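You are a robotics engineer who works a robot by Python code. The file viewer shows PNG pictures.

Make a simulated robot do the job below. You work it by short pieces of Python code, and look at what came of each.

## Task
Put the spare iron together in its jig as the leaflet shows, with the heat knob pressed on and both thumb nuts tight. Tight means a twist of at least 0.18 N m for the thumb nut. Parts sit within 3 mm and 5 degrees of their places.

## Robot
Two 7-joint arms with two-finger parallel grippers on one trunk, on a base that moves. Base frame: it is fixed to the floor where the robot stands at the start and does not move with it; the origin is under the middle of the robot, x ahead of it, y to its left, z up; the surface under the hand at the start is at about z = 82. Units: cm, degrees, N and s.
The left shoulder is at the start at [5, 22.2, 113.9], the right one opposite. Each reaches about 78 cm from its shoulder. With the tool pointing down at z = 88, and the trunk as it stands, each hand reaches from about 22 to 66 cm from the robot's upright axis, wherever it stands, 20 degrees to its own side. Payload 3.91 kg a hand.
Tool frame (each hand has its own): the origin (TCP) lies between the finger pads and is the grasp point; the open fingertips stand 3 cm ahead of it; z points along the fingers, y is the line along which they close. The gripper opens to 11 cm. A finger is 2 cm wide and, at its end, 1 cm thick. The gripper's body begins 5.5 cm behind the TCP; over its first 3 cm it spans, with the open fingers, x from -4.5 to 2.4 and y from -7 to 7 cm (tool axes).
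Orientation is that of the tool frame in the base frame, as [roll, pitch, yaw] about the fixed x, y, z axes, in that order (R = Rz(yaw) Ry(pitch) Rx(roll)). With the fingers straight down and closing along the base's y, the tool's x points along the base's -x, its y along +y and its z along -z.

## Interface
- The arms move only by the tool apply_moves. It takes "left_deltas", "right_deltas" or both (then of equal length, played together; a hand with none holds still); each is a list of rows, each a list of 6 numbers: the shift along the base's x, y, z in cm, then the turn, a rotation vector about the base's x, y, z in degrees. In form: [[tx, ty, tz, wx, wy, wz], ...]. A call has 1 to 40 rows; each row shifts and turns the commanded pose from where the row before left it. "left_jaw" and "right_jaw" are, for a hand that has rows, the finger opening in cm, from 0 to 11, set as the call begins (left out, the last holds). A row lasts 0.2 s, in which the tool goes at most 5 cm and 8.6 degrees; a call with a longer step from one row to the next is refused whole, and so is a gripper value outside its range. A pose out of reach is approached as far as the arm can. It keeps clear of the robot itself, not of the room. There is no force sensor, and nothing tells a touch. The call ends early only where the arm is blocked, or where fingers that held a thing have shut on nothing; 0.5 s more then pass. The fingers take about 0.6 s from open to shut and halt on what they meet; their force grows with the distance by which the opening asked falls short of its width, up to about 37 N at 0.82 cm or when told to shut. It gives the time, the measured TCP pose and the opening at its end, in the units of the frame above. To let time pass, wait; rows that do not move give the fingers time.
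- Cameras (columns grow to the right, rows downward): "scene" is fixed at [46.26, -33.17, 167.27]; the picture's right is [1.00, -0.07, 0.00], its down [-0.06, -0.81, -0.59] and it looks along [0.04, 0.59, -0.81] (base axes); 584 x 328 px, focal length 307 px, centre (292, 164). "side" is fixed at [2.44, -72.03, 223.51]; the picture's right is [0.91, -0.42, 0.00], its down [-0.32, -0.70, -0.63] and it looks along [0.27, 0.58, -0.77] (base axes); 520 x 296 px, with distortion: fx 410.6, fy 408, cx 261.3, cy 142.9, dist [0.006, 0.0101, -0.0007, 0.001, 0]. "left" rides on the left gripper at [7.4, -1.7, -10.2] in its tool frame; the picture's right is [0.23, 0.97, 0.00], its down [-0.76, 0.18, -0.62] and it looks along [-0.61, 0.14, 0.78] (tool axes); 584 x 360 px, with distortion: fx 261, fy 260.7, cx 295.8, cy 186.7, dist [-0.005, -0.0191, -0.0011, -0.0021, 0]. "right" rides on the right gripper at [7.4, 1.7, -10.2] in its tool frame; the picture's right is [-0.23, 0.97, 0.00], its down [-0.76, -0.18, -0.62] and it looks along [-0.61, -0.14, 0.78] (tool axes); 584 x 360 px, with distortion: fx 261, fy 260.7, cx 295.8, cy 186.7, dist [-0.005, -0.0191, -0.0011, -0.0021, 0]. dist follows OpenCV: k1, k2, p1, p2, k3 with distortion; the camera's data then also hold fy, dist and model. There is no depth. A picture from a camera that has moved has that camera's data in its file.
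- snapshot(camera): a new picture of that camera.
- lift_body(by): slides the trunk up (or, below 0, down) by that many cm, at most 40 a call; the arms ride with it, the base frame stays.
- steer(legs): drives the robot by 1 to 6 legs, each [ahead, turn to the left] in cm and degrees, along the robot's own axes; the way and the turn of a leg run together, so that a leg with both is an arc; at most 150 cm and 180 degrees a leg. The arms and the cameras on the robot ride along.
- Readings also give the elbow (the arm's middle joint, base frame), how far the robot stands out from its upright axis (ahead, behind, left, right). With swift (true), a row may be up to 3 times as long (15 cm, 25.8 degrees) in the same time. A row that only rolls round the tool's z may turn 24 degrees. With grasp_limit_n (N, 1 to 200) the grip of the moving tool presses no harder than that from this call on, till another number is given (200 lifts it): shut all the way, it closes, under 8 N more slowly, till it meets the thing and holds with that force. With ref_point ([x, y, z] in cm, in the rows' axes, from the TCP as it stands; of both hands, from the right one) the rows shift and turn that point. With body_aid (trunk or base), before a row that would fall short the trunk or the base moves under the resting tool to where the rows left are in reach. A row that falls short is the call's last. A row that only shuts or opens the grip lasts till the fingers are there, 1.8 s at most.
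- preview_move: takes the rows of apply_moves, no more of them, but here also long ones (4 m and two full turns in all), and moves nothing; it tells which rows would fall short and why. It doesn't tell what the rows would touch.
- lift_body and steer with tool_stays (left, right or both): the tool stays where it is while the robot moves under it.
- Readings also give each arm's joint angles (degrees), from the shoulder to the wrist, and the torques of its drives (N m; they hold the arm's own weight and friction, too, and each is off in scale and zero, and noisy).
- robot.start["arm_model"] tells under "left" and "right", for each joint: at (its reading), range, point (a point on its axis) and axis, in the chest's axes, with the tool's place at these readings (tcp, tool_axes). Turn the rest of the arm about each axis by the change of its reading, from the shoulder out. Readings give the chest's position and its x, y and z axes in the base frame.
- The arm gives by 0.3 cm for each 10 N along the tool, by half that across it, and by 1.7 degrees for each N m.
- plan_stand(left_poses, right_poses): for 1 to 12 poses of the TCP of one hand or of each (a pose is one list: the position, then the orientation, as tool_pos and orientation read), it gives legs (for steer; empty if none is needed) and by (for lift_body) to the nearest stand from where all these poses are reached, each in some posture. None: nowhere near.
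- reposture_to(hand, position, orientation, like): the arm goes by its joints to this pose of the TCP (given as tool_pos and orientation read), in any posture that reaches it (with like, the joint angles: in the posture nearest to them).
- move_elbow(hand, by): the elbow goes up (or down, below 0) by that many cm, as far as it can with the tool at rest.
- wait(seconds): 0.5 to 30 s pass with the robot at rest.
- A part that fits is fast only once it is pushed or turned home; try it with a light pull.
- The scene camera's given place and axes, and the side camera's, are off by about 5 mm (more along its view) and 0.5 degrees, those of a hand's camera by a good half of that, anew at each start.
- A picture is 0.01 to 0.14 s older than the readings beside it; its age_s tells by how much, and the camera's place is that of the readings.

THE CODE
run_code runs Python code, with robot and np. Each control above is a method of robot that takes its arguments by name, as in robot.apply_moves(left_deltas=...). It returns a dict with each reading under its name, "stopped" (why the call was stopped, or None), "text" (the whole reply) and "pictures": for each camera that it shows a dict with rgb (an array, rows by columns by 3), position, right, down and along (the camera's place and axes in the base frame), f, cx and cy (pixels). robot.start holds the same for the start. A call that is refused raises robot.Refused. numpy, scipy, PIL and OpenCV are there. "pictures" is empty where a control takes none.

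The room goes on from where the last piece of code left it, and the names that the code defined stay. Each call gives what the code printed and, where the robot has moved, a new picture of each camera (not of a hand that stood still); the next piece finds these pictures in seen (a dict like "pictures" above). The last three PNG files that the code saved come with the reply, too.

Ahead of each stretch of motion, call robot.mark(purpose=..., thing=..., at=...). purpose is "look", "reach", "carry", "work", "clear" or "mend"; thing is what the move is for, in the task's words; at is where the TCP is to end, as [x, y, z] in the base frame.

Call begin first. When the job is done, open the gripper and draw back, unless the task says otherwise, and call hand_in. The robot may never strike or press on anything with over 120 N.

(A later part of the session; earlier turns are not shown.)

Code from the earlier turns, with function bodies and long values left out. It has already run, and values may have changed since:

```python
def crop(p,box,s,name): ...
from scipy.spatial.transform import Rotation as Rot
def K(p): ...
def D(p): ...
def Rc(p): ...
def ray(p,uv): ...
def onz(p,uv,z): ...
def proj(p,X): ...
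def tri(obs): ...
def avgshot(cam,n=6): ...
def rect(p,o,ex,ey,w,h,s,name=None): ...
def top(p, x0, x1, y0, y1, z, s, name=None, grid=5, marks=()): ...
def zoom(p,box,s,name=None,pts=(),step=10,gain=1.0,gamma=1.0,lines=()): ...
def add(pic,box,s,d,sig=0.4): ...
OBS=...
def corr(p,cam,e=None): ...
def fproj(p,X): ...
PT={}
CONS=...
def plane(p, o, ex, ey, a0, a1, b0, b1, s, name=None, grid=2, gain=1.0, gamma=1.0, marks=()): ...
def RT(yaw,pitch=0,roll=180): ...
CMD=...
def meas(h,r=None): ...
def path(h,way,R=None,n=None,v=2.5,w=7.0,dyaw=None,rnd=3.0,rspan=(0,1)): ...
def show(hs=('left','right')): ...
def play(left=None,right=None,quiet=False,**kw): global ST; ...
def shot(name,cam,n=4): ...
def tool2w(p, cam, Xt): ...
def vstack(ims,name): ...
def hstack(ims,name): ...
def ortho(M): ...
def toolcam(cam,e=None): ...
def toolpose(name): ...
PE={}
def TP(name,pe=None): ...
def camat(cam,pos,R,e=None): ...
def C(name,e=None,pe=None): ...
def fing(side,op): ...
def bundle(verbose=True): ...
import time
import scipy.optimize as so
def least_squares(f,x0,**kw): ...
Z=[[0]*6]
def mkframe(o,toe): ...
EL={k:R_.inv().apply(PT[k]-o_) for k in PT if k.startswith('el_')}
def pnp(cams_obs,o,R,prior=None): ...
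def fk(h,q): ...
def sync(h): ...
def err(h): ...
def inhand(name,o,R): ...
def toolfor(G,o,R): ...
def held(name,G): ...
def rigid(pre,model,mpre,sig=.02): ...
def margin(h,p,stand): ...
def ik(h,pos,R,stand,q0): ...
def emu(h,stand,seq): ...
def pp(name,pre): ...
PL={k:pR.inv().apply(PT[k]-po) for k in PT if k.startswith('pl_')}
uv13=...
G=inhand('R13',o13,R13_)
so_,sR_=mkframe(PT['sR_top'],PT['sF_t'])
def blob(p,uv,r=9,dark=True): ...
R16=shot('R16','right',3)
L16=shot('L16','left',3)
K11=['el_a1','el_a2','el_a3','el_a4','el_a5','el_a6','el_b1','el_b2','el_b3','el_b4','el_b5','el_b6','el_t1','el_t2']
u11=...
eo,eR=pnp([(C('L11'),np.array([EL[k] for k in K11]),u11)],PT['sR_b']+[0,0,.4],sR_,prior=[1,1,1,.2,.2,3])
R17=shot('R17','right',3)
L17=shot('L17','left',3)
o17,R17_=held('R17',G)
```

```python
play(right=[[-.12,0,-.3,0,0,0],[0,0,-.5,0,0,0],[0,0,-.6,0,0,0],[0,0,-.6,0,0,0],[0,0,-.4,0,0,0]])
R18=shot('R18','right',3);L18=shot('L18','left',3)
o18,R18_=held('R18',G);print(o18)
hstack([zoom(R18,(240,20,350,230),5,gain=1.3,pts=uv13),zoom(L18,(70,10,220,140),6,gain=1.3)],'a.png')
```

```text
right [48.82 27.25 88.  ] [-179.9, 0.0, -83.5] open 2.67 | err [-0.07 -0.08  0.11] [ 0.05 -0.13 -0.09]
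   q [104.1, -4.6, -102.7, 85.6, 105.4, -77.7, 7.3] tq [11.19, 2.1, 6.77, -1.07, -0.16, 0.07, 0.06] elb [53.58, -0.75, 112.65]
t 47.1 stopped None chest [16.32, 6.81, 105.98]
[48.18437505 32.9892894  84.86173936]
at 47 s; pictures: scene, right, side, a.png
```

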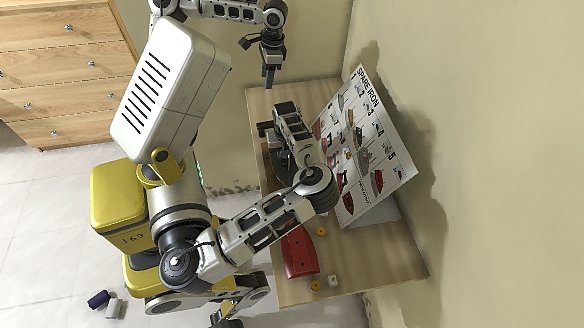

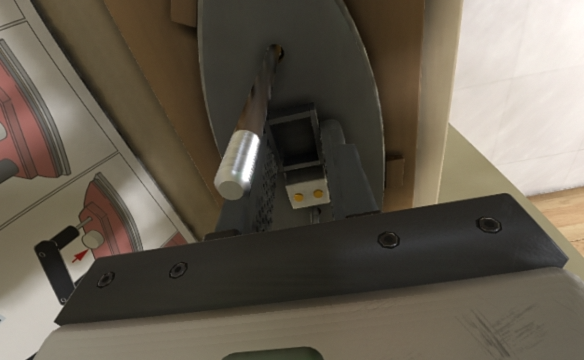

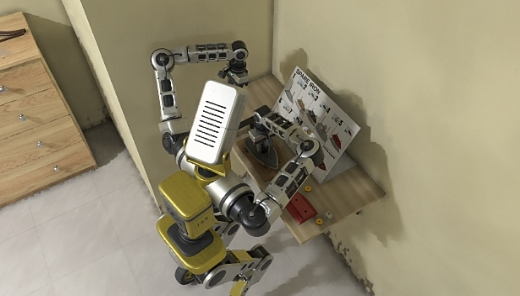

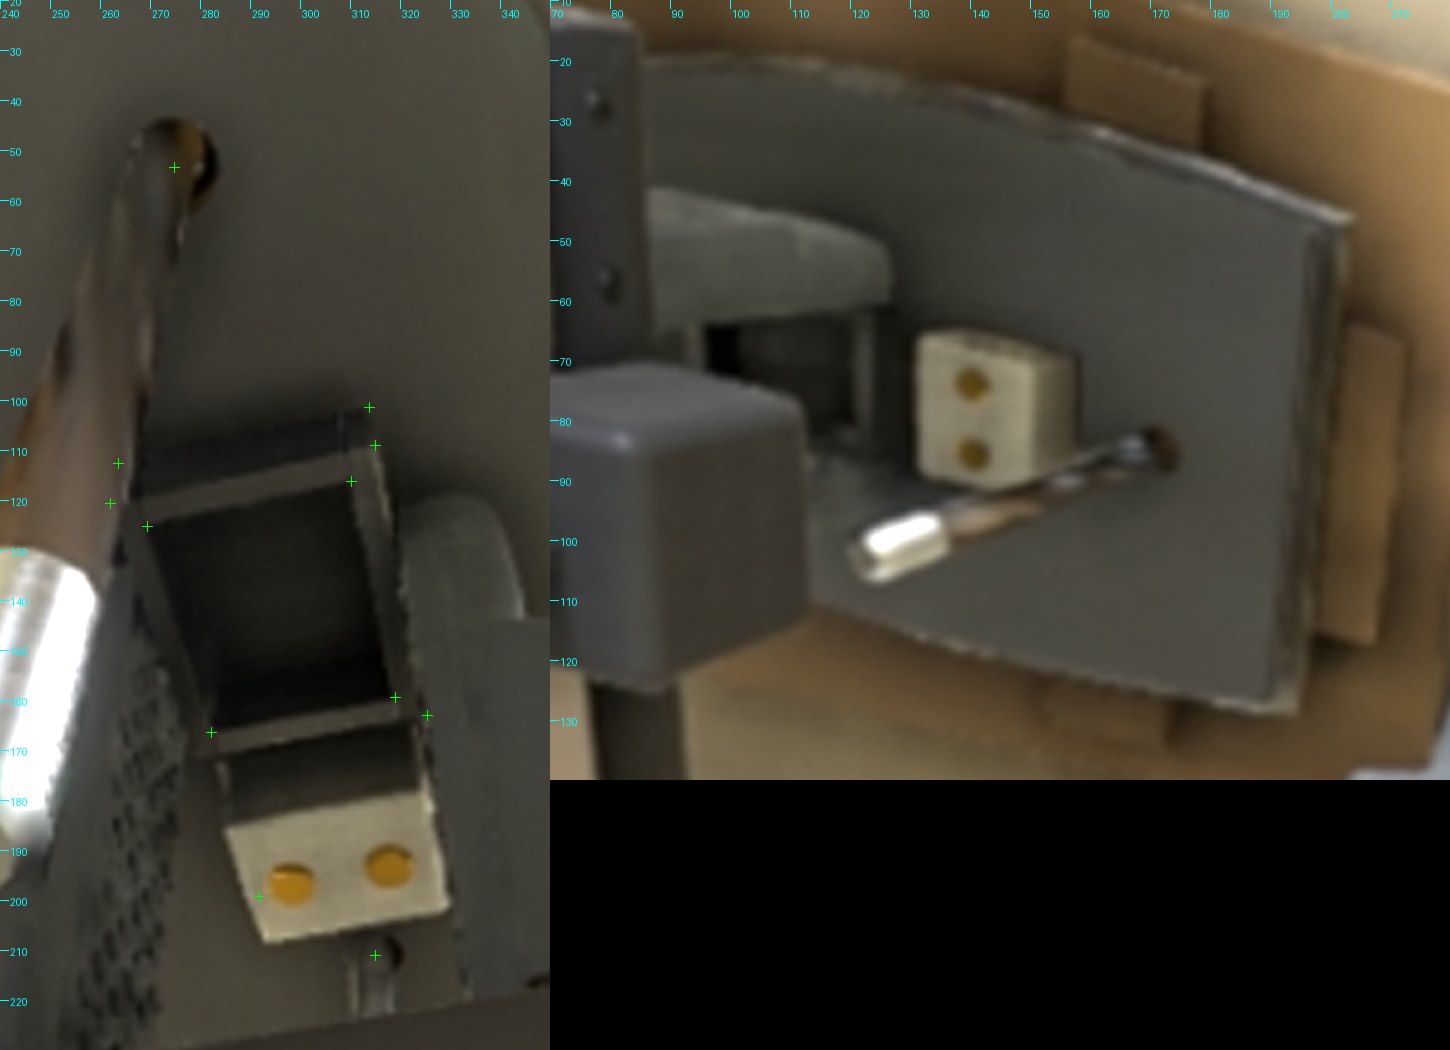

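```python
robot.mark(purpose='clear',thing='pressure plate',at=[48.9,27.3,99.5])
play(right=[[0,0,-.1,0,0,0]],quiet=True)
play(right=Z,right_jaw=3.8)
R19=shot('R19','right',3);L19=shot('L19','left',3)
thc=np.mean([PT['th_%d'%i] for i in(1,2,3,4)],0); a=(PT['th_1']-PT['th_4'])+(PT['th_2']-PT['th_3']); b=(PT['th_1']-PT['th_2'])+(PT['th_4']-PT['th_3'])
thy=(np.degrees(np.arctan2(a[1],a[0]))+np.degrees(np.arctan2(b[1],b[0]))-90)/2;print(thc,thy)
robot.mark(purpose='reach',thing='thermostat',at=[58.7,-11.8,86.1])
c=CMD['right'][0]
rows=path('right',[[c[0],c[1],101],[thc[0]-1,thc[1]+4,98],[thc[0],thc[1],89.3]],RT(thy),v=3.6,rnd=4)
t=robot.preview_move(right_deltas=rows.tolist())['text'];print(len(rows),t)
if t.startswith('every'): play(right=rows)
R20=shot('R20','right');L20=shot('L20','left')
zoom(R19,(200,0,400,230),5,'a.png',gain=1.6,pts=uv13)
zoom(R20,(220,60,400,200),8,'b.png',pts=pp('R20',['th','nut','cov','knob']))
zoom(L20,(0,0,240,150),6,'c.png',gain=1.5)
```

```text
right [48.96 27.46 87.9 ] [-179.9, 0.2, -83.5] open 3.79 | err [0.07 0.13 0.11] [ 0.25 -0.11 -0.09]
   q [103.9, -4.6, -102.7, 85.6, 105.2, -77.6, 7.3] tq [10.81, 1.5, 5.0, -1.4, -0.01, 0.04, 0.11] elb [53.77, -0.46, 112.5]
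t 48.1 stopped None chest [16.3, 6.8, 105.98]
[ 58.67920527 -11.79536479  84.10606756] -79.3498865608597
19 every row is in reach
right [ 58.64 -11.84  89.49] [-179.8, 0.0, -79.3] open 3.79 | err [-0.04 -0.04  0.19] [ 0.04 -0.2   0.05]
   q [106.7, 74.3, -103.2, 123.4, 95.2, -89.9, -35.4] tq [6.08, -1.55, 5.44, -0.16, -0.11, 0.14, 0.16] elb [44.7, -36.92, 108.05]
t 52.2 stopped None chest [16.22, 6.89, 105.72]
at 52 s; pictures: scene, right, side, a.png, b.png, c.png
```

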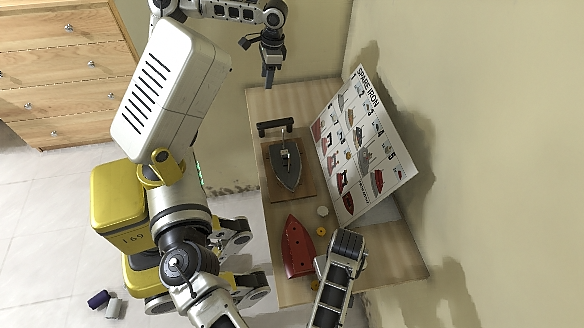

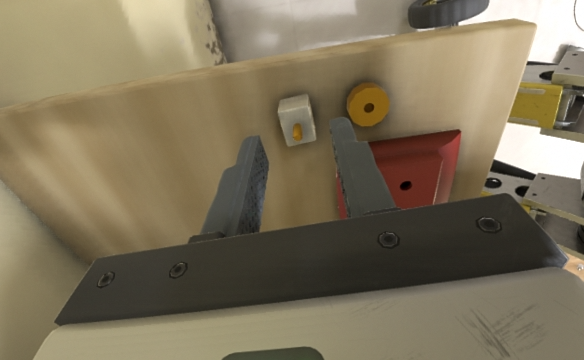

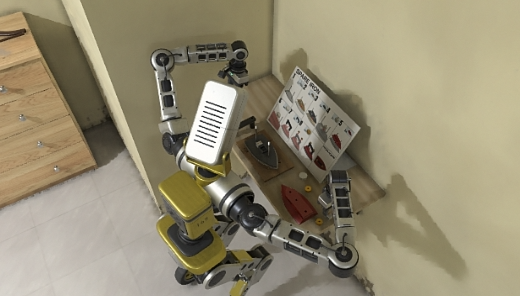

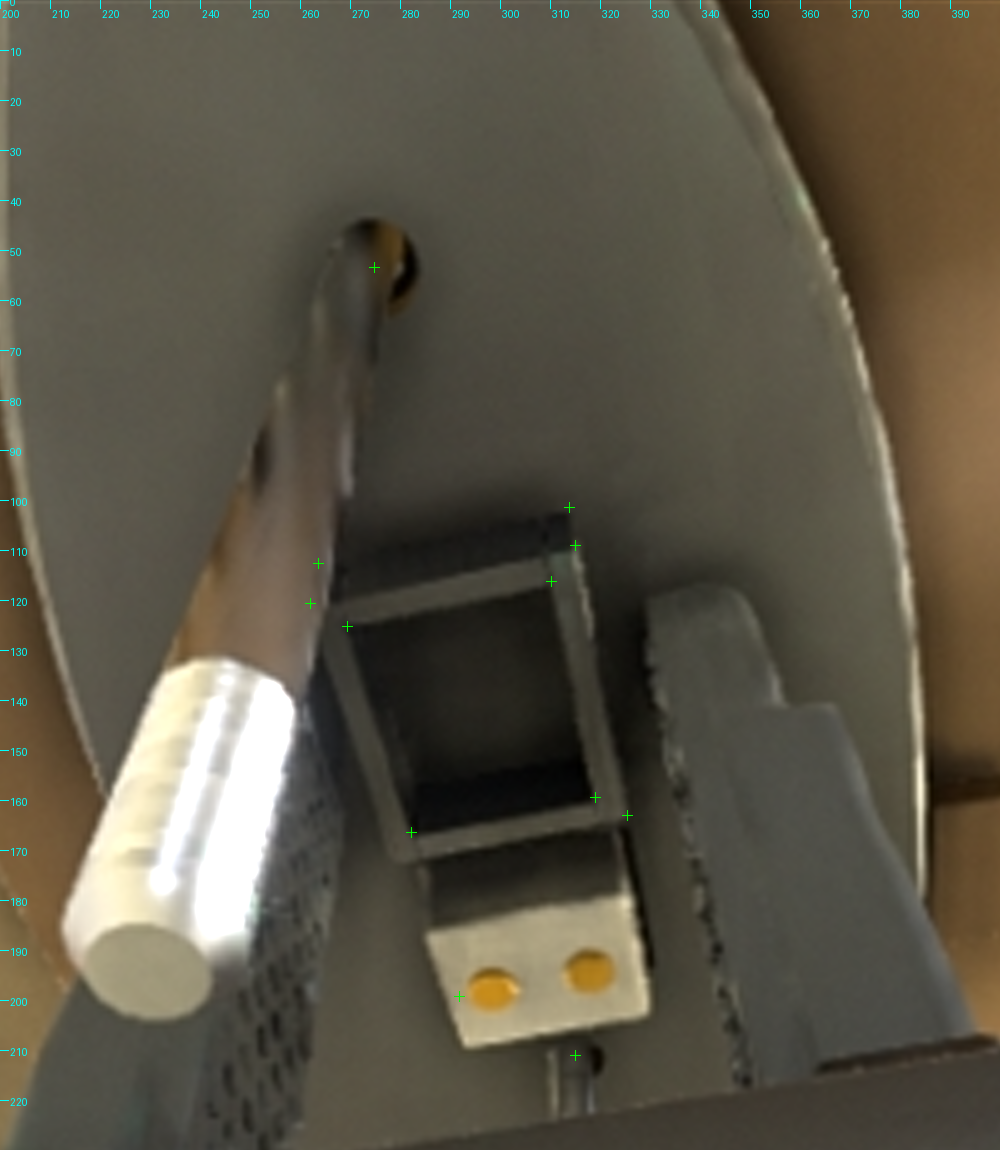

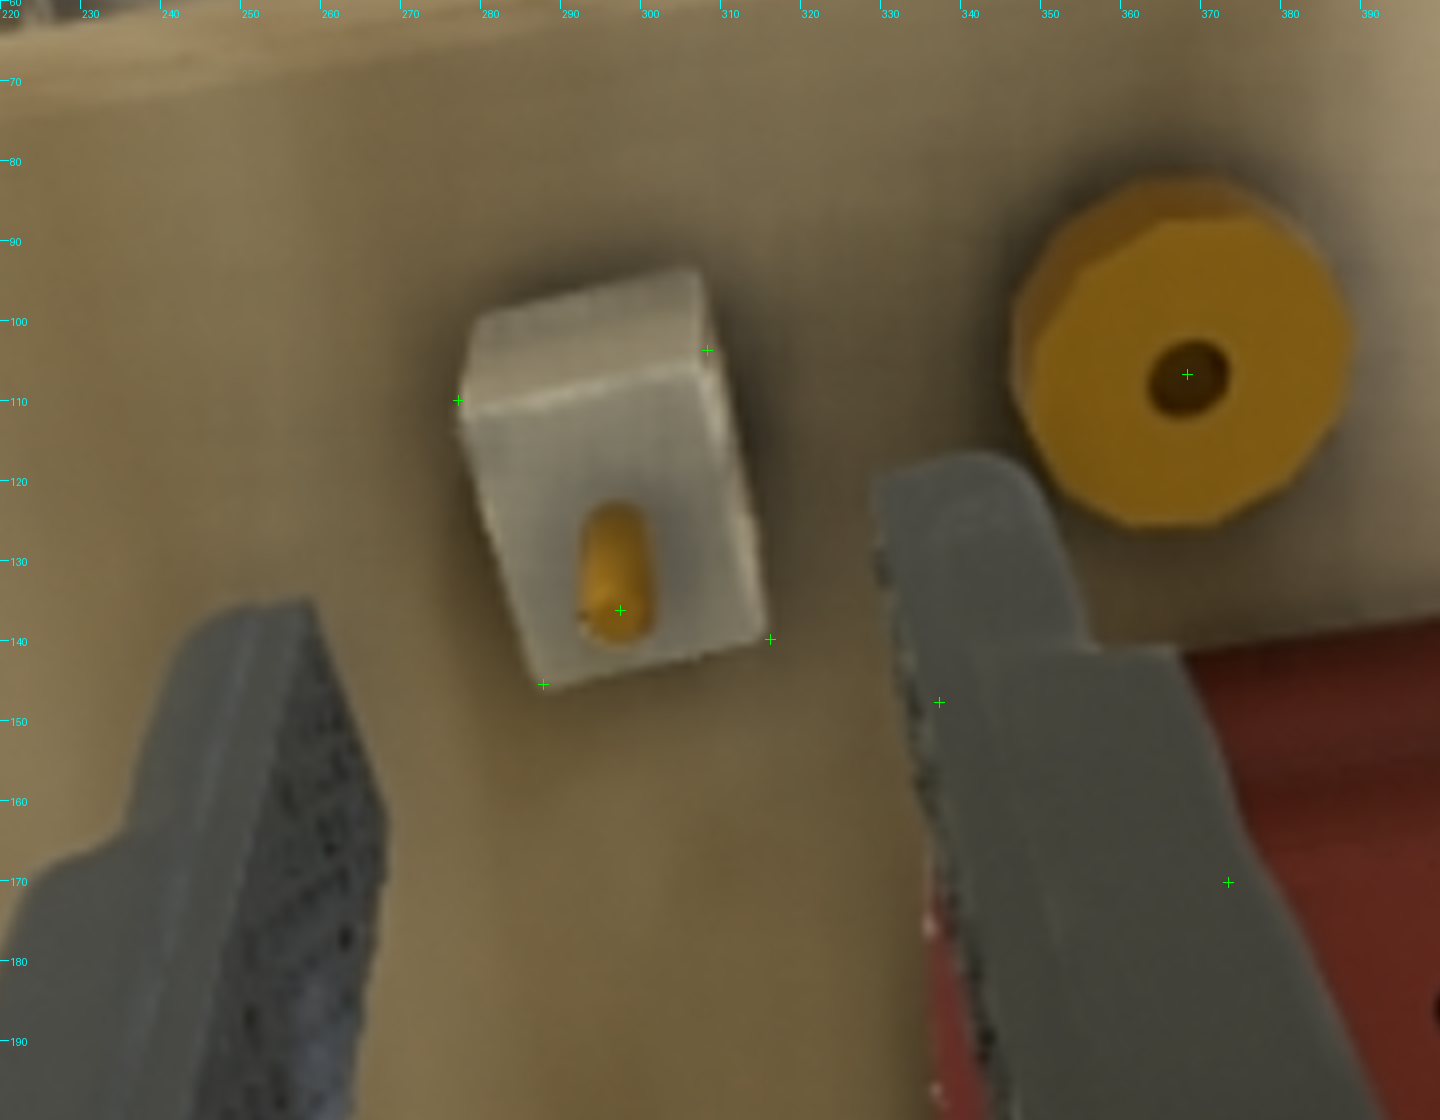

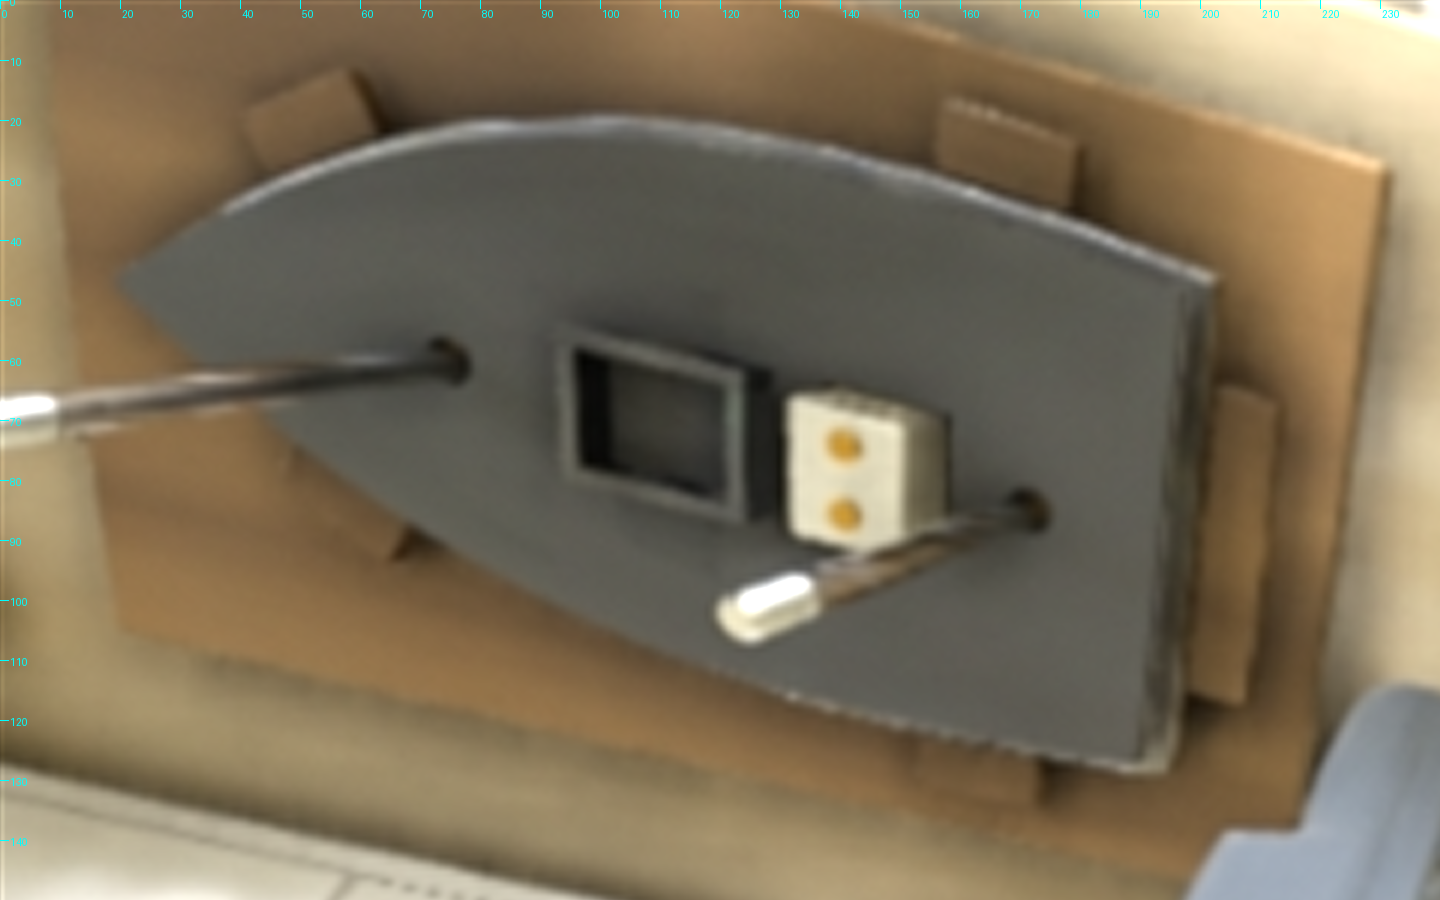

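```python
add('R19',(200,0),5,dict(sF_top=(147,971,.7),p2_s2=(577,548,.7),p2_s3=(627,820,.7),p2_s4=(393,862,.7),p2_i1=(346,628,.7),p2_i2=(551,584,.7),p2_i3=(595,801,.7),p2_i4=(411,836,.7),p2_b2=(569,511,.7),p2_F=(373,268,.7),b_1=(589,971),b_2=(491,990)))
add('L20',(0,0),6,dict(p2_F=(445,362,.7),p2_R=(1027,510,.7),p2_s2=(556,322,.7),p2_s3=(744,366,.7),p2_s4=(746,526,.7),p2_s1=(564,482,.7),p2_i2=(573,345,.7),p2_i3=(725,383,.7),p2_i4=(726,503,.7),p2_i1=(579,467,.7),p2_toe=(112,283,.7),p2_hl=(1137,762,.7),b_1=(843,443),b_2=(844,514),sR_top=(739,619,.7),jig_hn=(1389,167,.7),sole_hn=(1221,274,.7),sole_hf=(1172,774,.7)))
add('R20',(220,60),8,dict(th_1=(456,410,.7),th_2=(714,358,.7),th_3=(771,641,.7),th_4=(536,692,.7),th_t=(617,616,.7),nutB=(1189,379),thb_1=(478,315,.7),thb_2=(697,265,.7)))
add('R10',(0,0),6,dict(thb_2=(858,181,.7),thb_1=(764,72,.7)))
for o in OBS:
    if o[1].startswith('p2_'): PT[o[1]]=o18+R18_.apply(PL['pl_'+o[1][3:]])
CONS.append(rigid('p2_',PL,'pl_'))
CONS.append(lambda d:np.r_[(d['thb_1']-d['th_1'])[:2],(d['thb_2']-d['th_2'])[:2],d['thb_1'][2]-d['thb_2'][2]]/.02)
t0=time.time();bundle(['s','th','p2_F','p2_R','b_','nut']);print(time.time()-t0)
p2o,p2R=mkframe(PT['p2_R'],PT['p2_F']); sock=np.mean([PT['p2_i%d'%i] for i in(1,2,3,4)],0); so_,sR_=mkframe(PT['sR_top'],PT['sF_top'])
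print('socket',sock,p2R.as_euler('xyz',degrees=True),sR_.as_euler('xyz',degrees=True),sR_.inv().apply(sock-so_))
thc=np.mean([PT['th_%d'%i] for i in(1,2,3,4)],0); a=(PT['th_1']-PT['th_4'])+(PT['th_2']-PT['th_3']); b=(PT['th_1']-PT['th_2'])+(PT['th_4']-PT['th_3'])
print(thc,np.linalg.norm(a)/2,np.linalg.norm(b)/2,np.degrees(np.arctan2(a[1],a[0])),np.degrees(np.arctan2(b[1],b[0]))-90,TP('R20')[0])
```

```text
L0 rms 0.23 [ 0.03  0.02  0.02 -0.01 -0.02 -0.02] []
R0 rms 0.28 [ 0.02  0.08 -0.02 -0.01  0.    0.03] []
sc rms 0.28  []
sd rms 0.50  []
L1 rms 0.07 [-0.01 -0.02  0.01 -0.    0.    0.  ] []
L6 rms 0.23 [ 0.02 -0.01  0.02  0.02  0.01  0.01] []
R6 rms 0.14 [ 0.01  0.   -0.01 -0.01 -0.01 -0.  ] []
L8 rms 0.07 [-0.03  0.02  0.    0.   -0.    0.  ] []
L10 rms 0.27 [ 0.02 -0.03  0.02 -0.02 -0.01  0.01] []
R10 rms 0.29 [ 0.02 -0.01 -0.03 -0.03 -0.01 -0.01] []
L11 rms 0.23 [-0.   -0.01 -0.01 -0.    0.01 -0.01] []
R11 rms 0.16 [-0.02  0.02  0.02  0.    0.01 -0.01] []
R12 rms 0.15 [ 0.02 -0.07 -0.02 -0.01 -0.   -0.  ] []
R15 rms 0.05 [ 0.   -0.01 -0.   -0.   -0.    0.  ] []
R16 rms 0.02 [ 0. -0. -0. -0. -0.  0.] []
R17 rms 0.07 [-0.03  0.01 -0.   -0.   -0.   -0.  ] []
R19 rms 0.22 [-0.08 -0.01  0.06 -0.01 -0.    0.01] []
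R20 rms 0.29 [ 0.   -0.03 -0.02 -0.   -0.    0.  ] []
L20 rms 0.29 [ 0.02  0.05 -0.02  0.02 -0.01  0.  ] []
tool obs rms 0.43
left [ 0.18  0.03  0.61 -0.23 -0.1   0.05] [0.02 0.07 0.09 0.08 0.06 0.05]
right [-0.1   0.2   0.2  -0.01  0.17 -0.16] [0.02 0.06 0.09 0.08 0.06 0.05]
scene [-0.04  0.31 -0.26 -0.31  0.19  0.02] [0.35 0.33 0.19 0.18 0.2  0.15]
side [ 0.06  0.07 -0.14 -0.09 -0.   -0.07] [0.44 0.46 0.4  0.15 0.14 0.15]
b_1 [47.95 30.21 86.29] [0.04 0.04 0.13]
b_2 [49.15 30.38 86.29] [0.04 0.04 0.13]
nutA [57.47  2.35 83.37] [0.04 0.04 0.12]
nutB [ 54.09 -12.58  83.37] [0.04 0.05 0.12]
p2_F [49.43 22.65 84.92] [0.04 0.04 0.13]
p2_R [48.2  32.99 84.97] [0.05 0.04 0.14]
sF_b [49.48 22.67 83.86] [0.04 0.03 0.12]
sF_t [49.49 22.66 94.75] [0.03 0.03 0.13]
sF_top [49.49 22.65 94.95] [0.03 0.04 0.13]
sR_b [48.25 33.01 83.87] [0.04 0.03 0.12]
sR_t [48.25 33.01 94.75] [0.04 0.03 0.13]
sR_top [48.25 33.   94.95] [0.04 0.03 0.13]
sole_hf [52.73 36.32 83.85] [0.04 0.04 0.12]
sole_hn [43.13 35.16 83.85] [0.04 0.03 0.12]
sole_toe [50.25 15.86 83.86] [0.04 0.04 0.12]
th_1 [ 59.89 -12.85  84.12] [0.04 0.05 0.13]
th_2 [ 57.95 -13.18  84.12] [0.04 0.05 0.13]
th_3 [ 57.47 -10.74  84.12] [0.05 0.06 0.13]
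th_4 [ 59.42 -10.36  84.13] [0.05 0.06 0.13]
th_t [ 58.7  -11.75  85.48] [0.05 0.07 0.16]
thb_1 [ 59.88 -12.85  82.12] [0.04 0.06 0.16]
thb_2 [ 57.96 -13.18  82.12] [0.04 0.05 0.16]
5.652940511703491
socket [48.93243854 26.86767746 85.97615454] [  0.           0.         -83.21445241] [  0.          0.        -83.1614902] [ 6.17118315 -0.05521289 -8.97620788]
[ 58.68277407 -11.78292595  84.12310316] 2.5096862558616007 1.9706031593548303 -79.04973705137087 -79.56714651388661 [ 58.68511736 -11.91704944  89.41156336]
at 52 s; pictures: none, as the robot has not moved
```

```python
d=np.r_[thc[:2],thc[2]-.9+3]-TP('R20')[0];print(d)
play(right=path('right',[CMD['right'][0]+d],v=1.3))
if np.abs(err('right')).max()<.35: play(right=Z,right_jaw=0,grasp_limit_n=22)
R21=shot('R21','right')
zoom(R21,(240,90,360,200),10,'a.png',pts=pp('R21',['th']))
```

```text
[-0.00234328  0.13412349 -3.18846021]
right [ 58.65 -11.75  86.27] [-179.8, 0.0, -79.3] open 3.79 | err [-0.03 -0.09  0.16] [ 0.04 -0.2   0.05]
   q [102.5, 74.2, -105.1, 123.6, 91.0, -85.5, -34.9] tq [6.54, -0.79, 5.57, 0.32, -0.04, 0.12, 0.09] elb [45.07, -37.14, 107.62]
t 53.5 stopped None chest [16.21, 6.89, 105.72]
right [ 58.64 -11.74  86.26] [-179.8, 0.0, -79.3] open 1.9 | err [-0.04 -0.08  0.15] [ 0.04 -0.2   0.05]
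   q [102.5, 74.2, -105.1, 123.7, 91.0, -85.5, -34.9] tq [6.22, -1.4, 5.46, -0.14, -0.04, 0.14, 0.07] elb [45.07, -37.14, 107.62]
t 54.6 stopped None chest [16.21, 6.89, 105.72]
at 55 s; pictures: scene, right, side, a.png
```

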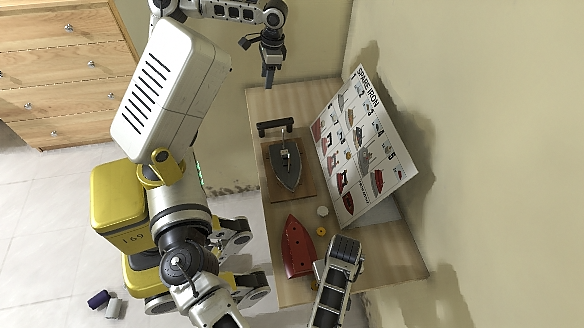

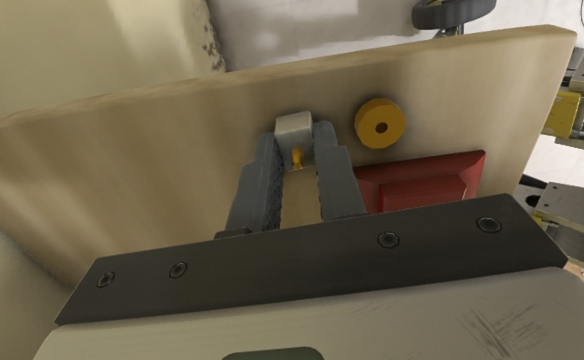

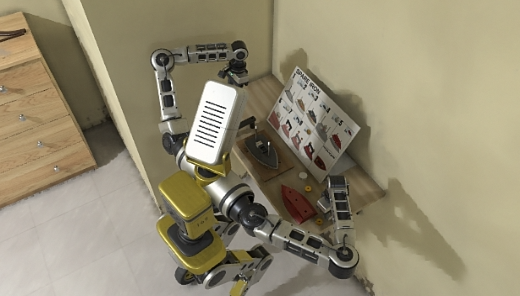

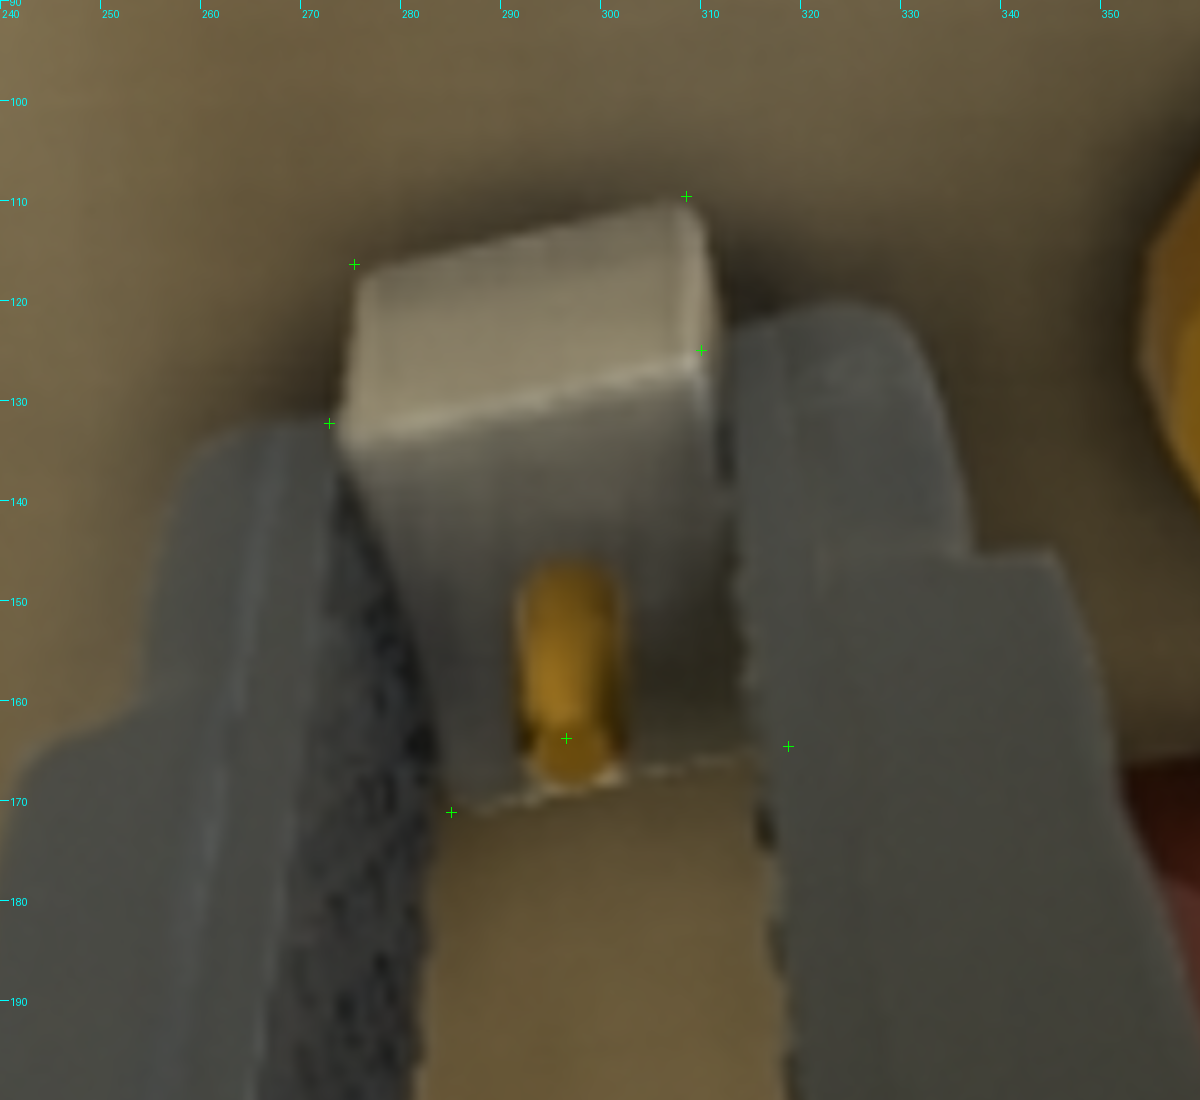

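```python
tR=Rot.from_euler('z',-79.3,degrees=True); TH={k:tR.inv().apply(PT[k]-thc) for k in PT if k.startswith('th')}
TK=['th_1','th_2','thb_1','thb_2','th_t','th_4']
uv21=np.array([(333,432),(712,356),(360,273),(694,198),(571,750),(452,818)])/10+[240,90]
o21,R21_=pnp([(C('R21'),np.array([TH[k] for k in TK]),uv21)],thc,tR,prior=[1,1,.05,.3,.3,.3])
G=inhand('R21',o21,R21_);print(G[0],G[1].as_euler('xyz',degrees=True))
p,R=toolfor(G,sock+[0,0,2.0+.5],p2R);print(p,R.as_euler('xyz',degrees=True))
robot.mark(purpose='carry',thing='thermostat',at=(p-[0,0,1.5]).round(1).tolist())
c=CMD['right'][0]
rows=path('right',[c+[0,0,6],[52,12,101],[p[0],p[1],101],p],RT(-83.2),v=3.4,rnd=3)
t=robot.preview_move(right_deltas=rows.tolist())['text'];print(len(rows),t)
if t.startswith('every'): play(right=rows)
R22=shot('R22','right');L22=shot('L22','left')
o22,R22_=held('R22',G);pts3=list(o22+R22_.apply([TH[k] for k in TH]))+[PT[k] for k in PT if k[:2] in('sF','sR','p2','b_')]
zoom(R22,(220,30,360,220),7,'a.png',pts=fproj(C('R22'),pts3),gain=1.6)
zoom(L22,(60,30,180,120),10,'b.png',pts=fproj(C('L22'),pts3),gain=1.6)
print(sock-o22,R22_.as_euler('xyz',degrees=True))
```

```text
pnp rms px 0.23 sd [0.01 0.02 0.04 0.26 0.24 0.25]
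[-0.00878567  0.00209505  2.11562814] [179.77401838   0.12958397   0.091915  ]
[48.92785016 26.85346868 90.59174926] [-179.77381022    0.12922027  -83.1220268 ]
20 every row is in reach
right [48.92 26.79 90.67] [-179.8, -0.2, -83.6] open 1.9 | err [-0.01 -0.06  0.08] [-0.18 -0.22 -0.4 ]
   q [106.2, -3.2, -100.2, 86.5, 106.9, -80.5, 7.1] tq [10.38, 1.18, 5.8, -1.49, 0.01, 0.13, 0.06] elb [53.72, -1.22, 114.07]
t 59.0 stopped None chest [16.15, 6.8, 105.98]
[-0.02563897  0.0706889  -2.47219391] [  0.00145474  -0.29996209 -83.58826475]
at 59 s; pictures: scene, right, side, a.png, b.png
```

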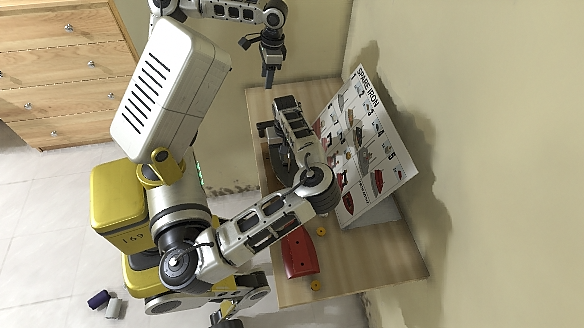

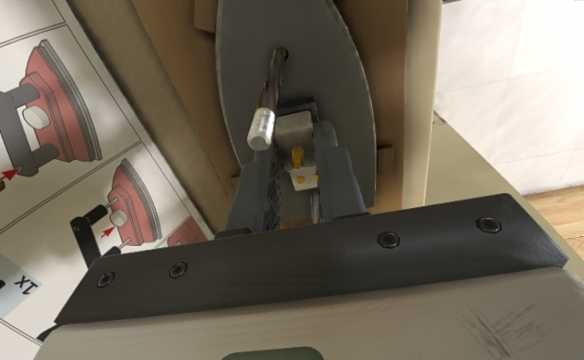

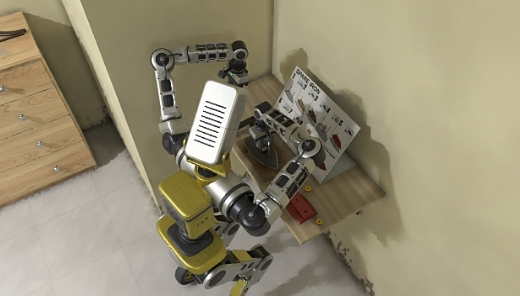

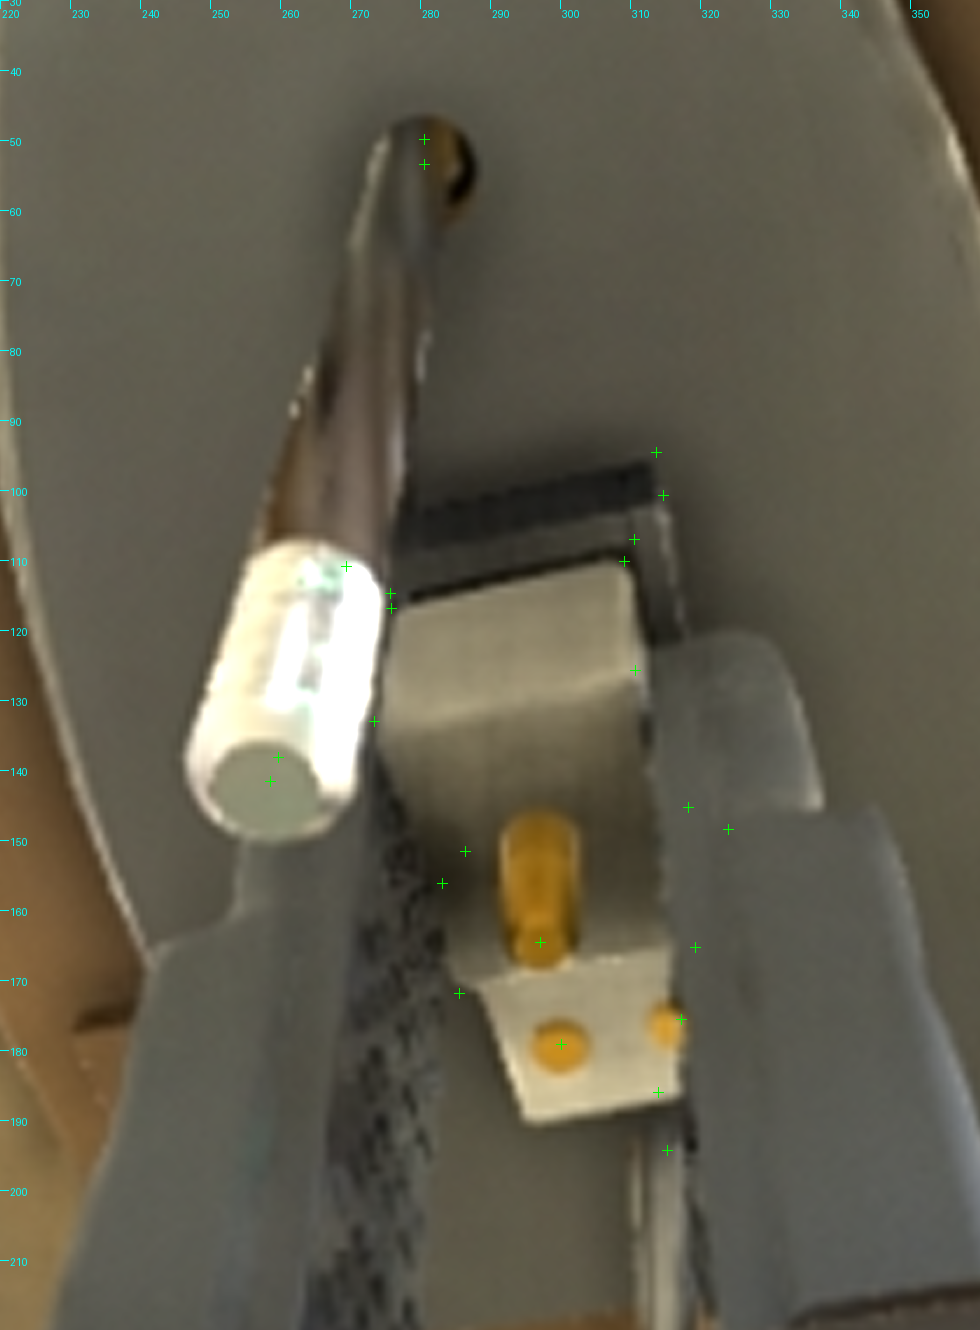

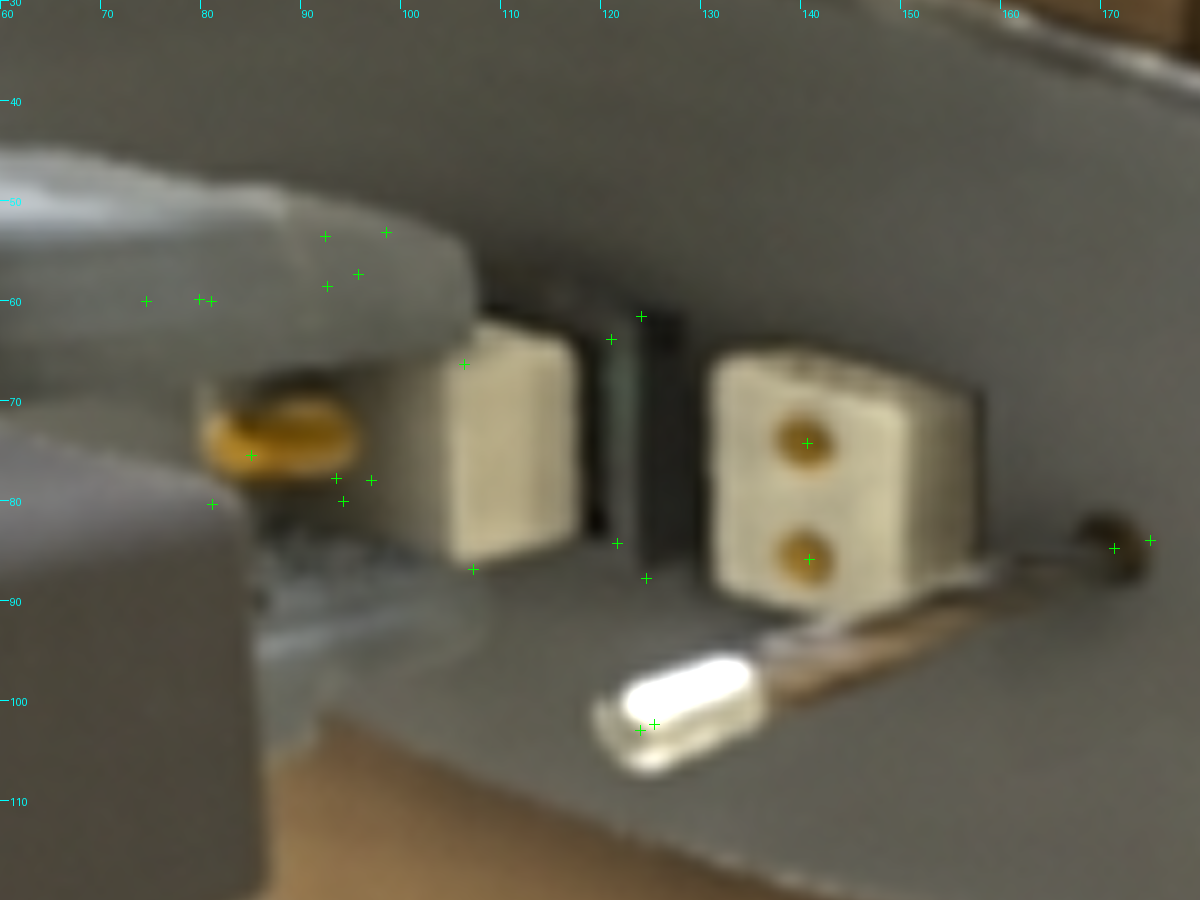

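```python
def loc(name,box,s,d,sig=.5):
    X=np.array([PT[k] for k in d]);uv=np.array(list(d.values()),float)/s+box
    r=so.least_squares(lambda pe:np.r_[(fproj(C(name,None,pe),X)-uv).ravel()/sig,pe/[.08,.08,.08,.08,.08,.08]],np.zeros(6),method='lm')
    PE[name]=r.x;print(name,'pose fix',r.x.round(2),'res',(r.fun[:-6]*sig).round(1))
loc('R22',(220,30),7,dict(sF_top=(263,790),p2_b2=(654,461),p2_s2=(663,502),p2_i2=(633,546),b_2=(560,1047),p2_F=(424,169)))
o22,R22_=held('R22',G);d=sock-o22;print(d,R22_.as_euler('xyz',degrees=True))
play(right=[[d[0],d[1],-.15,0,0,.35],[0,0,-.3,0,0,0],[0,0,-.3,0,0,0],[0,0,-.25,0,0,0]])
R23=shot('R23','right',3);L23=shot('L23','left',3)
hstack([zoom(R23,(240,80,340,200),7,gain=1.6,pts=uv21),zoom(L23,(70,40,160,110),9,gain=1.6)],'a.png')
```

```text
R22 pose fix [-0.02 -0.03 -0.01 -0.04 -0.03  0.  ] res [ 0.2  0.2  0.1 -0.5 -0.3 -0.2 -0.1 -0.2 -0.   0.2 -0.1  0.2]
[-0.00231835  0.10664721 -2.46100368] [  0.02807374  -0.34165089 -83.58556633]
right [48.89 26.92 89.62] [-179.7, -0.3, -83.0] open 1.9 | err [-0.04 -0.04  0.03] [-0.26 -0.33 -0.15]
   q [105.2, -3.6, -100.8, 86.4, 106.0, -79.9, 6.8] tq [10.83, 1.59, 5.57, -1.62, 0.0, 0.08, 0.03] elb [53.89, -1.08, 113.15]
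t 60.1 stopped None chest [16.15, 6.8, 105.98]
at 60 s; pictures: scene, right, side, a.png
```

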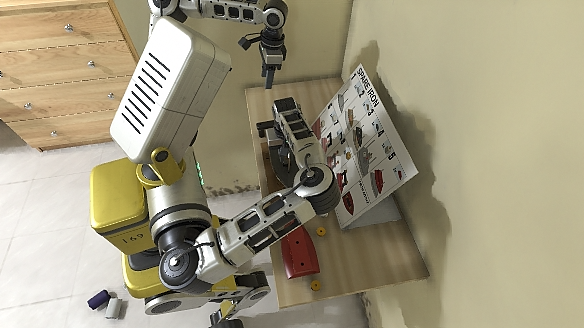

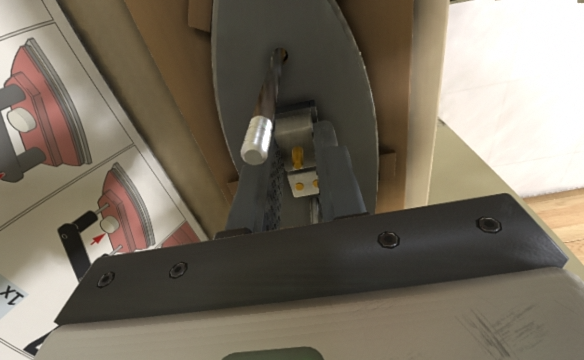

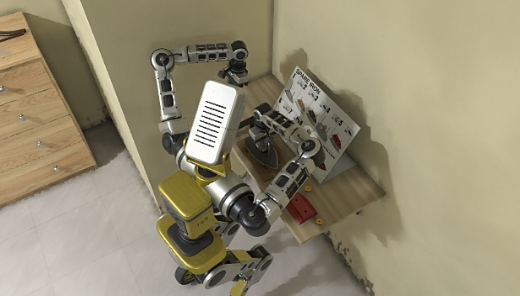

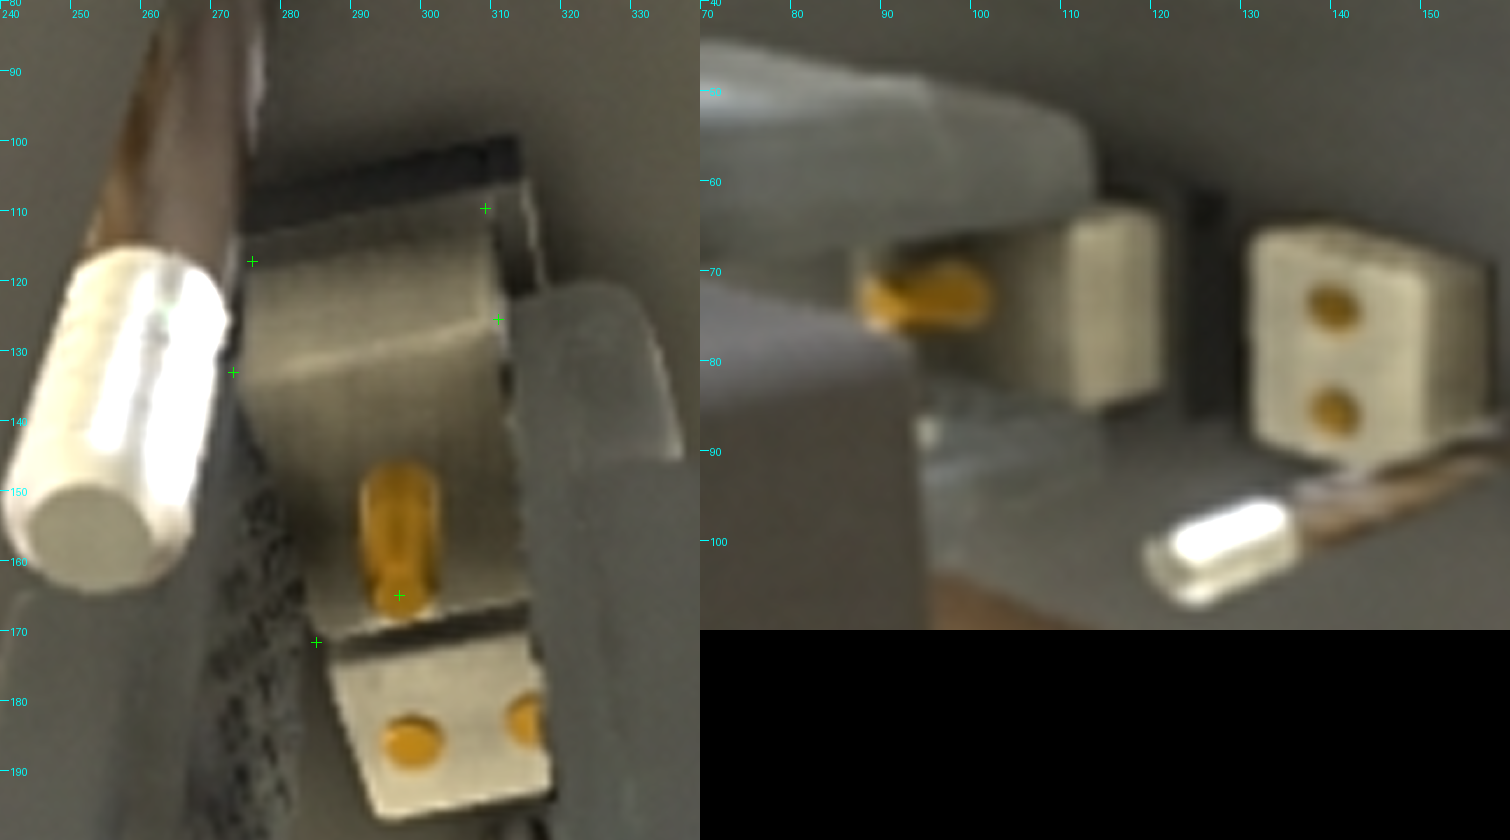

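```python
play(right=[[0,0,-.3,0,0,0],[0,0,-.25,0,0,0],[0,0,-.15,0,0,0]])
robot.mark(purpose='clear',thing='thermostat',at=[48.9,26.9,100])
play(right=Z,right_jaw=4.0)
R24=shot('R24','right',3);L24=shot('L24','left',3)
co,cR=mkframe(PT['cov_R'],PT['cov_F']);cy=cR.as_euler('xyz',degrees=True)[2];cg=co+cR.apply([4.9,0,0]);print(cg,cy)
c=CMD['right'][0]
rows=path('right',[[c[0],c[1],101],[cg[0],cg[1]+3,100],[cg[0],cg[1],90]],RT(cy),v=3.4,w=8.3,rnd=3,dyaw=cy-360+83,rspan=(.2,.95))
t=robot.preview_move(right_deltas=rows.tolist()+[[0,0,-3.3,0,0,0]])['text'];print(len(rows),t)
hstack([zoom(R24,(240,80,340,200),7,gain=1.6,pts=list(uv21)+list(pp('R24',['p2','b_','sF_top']))),zoom(L24,(70,40,160,110),9,gain=1.6)],'a.png')
```

```text
right [48.81 26.88 89.1 ] [-179.7, -0.3, -83.0] open 1.9 | err [-0.12 -0.08  0.21] [-0.26 -0.33 -0.15]
   q [104.7, -3.7, -101.2, 86.5, 105.5, -79.4, 7.0] tq [9.77, 1.86, 5.09, -1.25, -0.05, 0.16, 0.05] elb [53.7, -1.2, 112.89]
t 61.0 stopped None chest [16.14, 6.79, 105.98]
right [48.79 26.91 89.02] [-179.7, -0.3, -83.0] open 3.99 | err [-0.14 -0.05  0.13] [-0.26 -0.33 -0.15]
   q [104.6, -3.7, -101.3, 86.6, 105.4, -79.3, 7.1] tq [10.33, 1.8, 5.67, -1.44, 0.04, 0.01, 0.09] elb [53.7, -1.2, 112.89]
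t 61.6 stopped None chest [16.14, 6.79, 105.98]
[50.38968821 -2.34766932 84.73500998] 97.33063806841821
32 every row is in reach
at 62 s; pictures: scene, right, side, a.png
```

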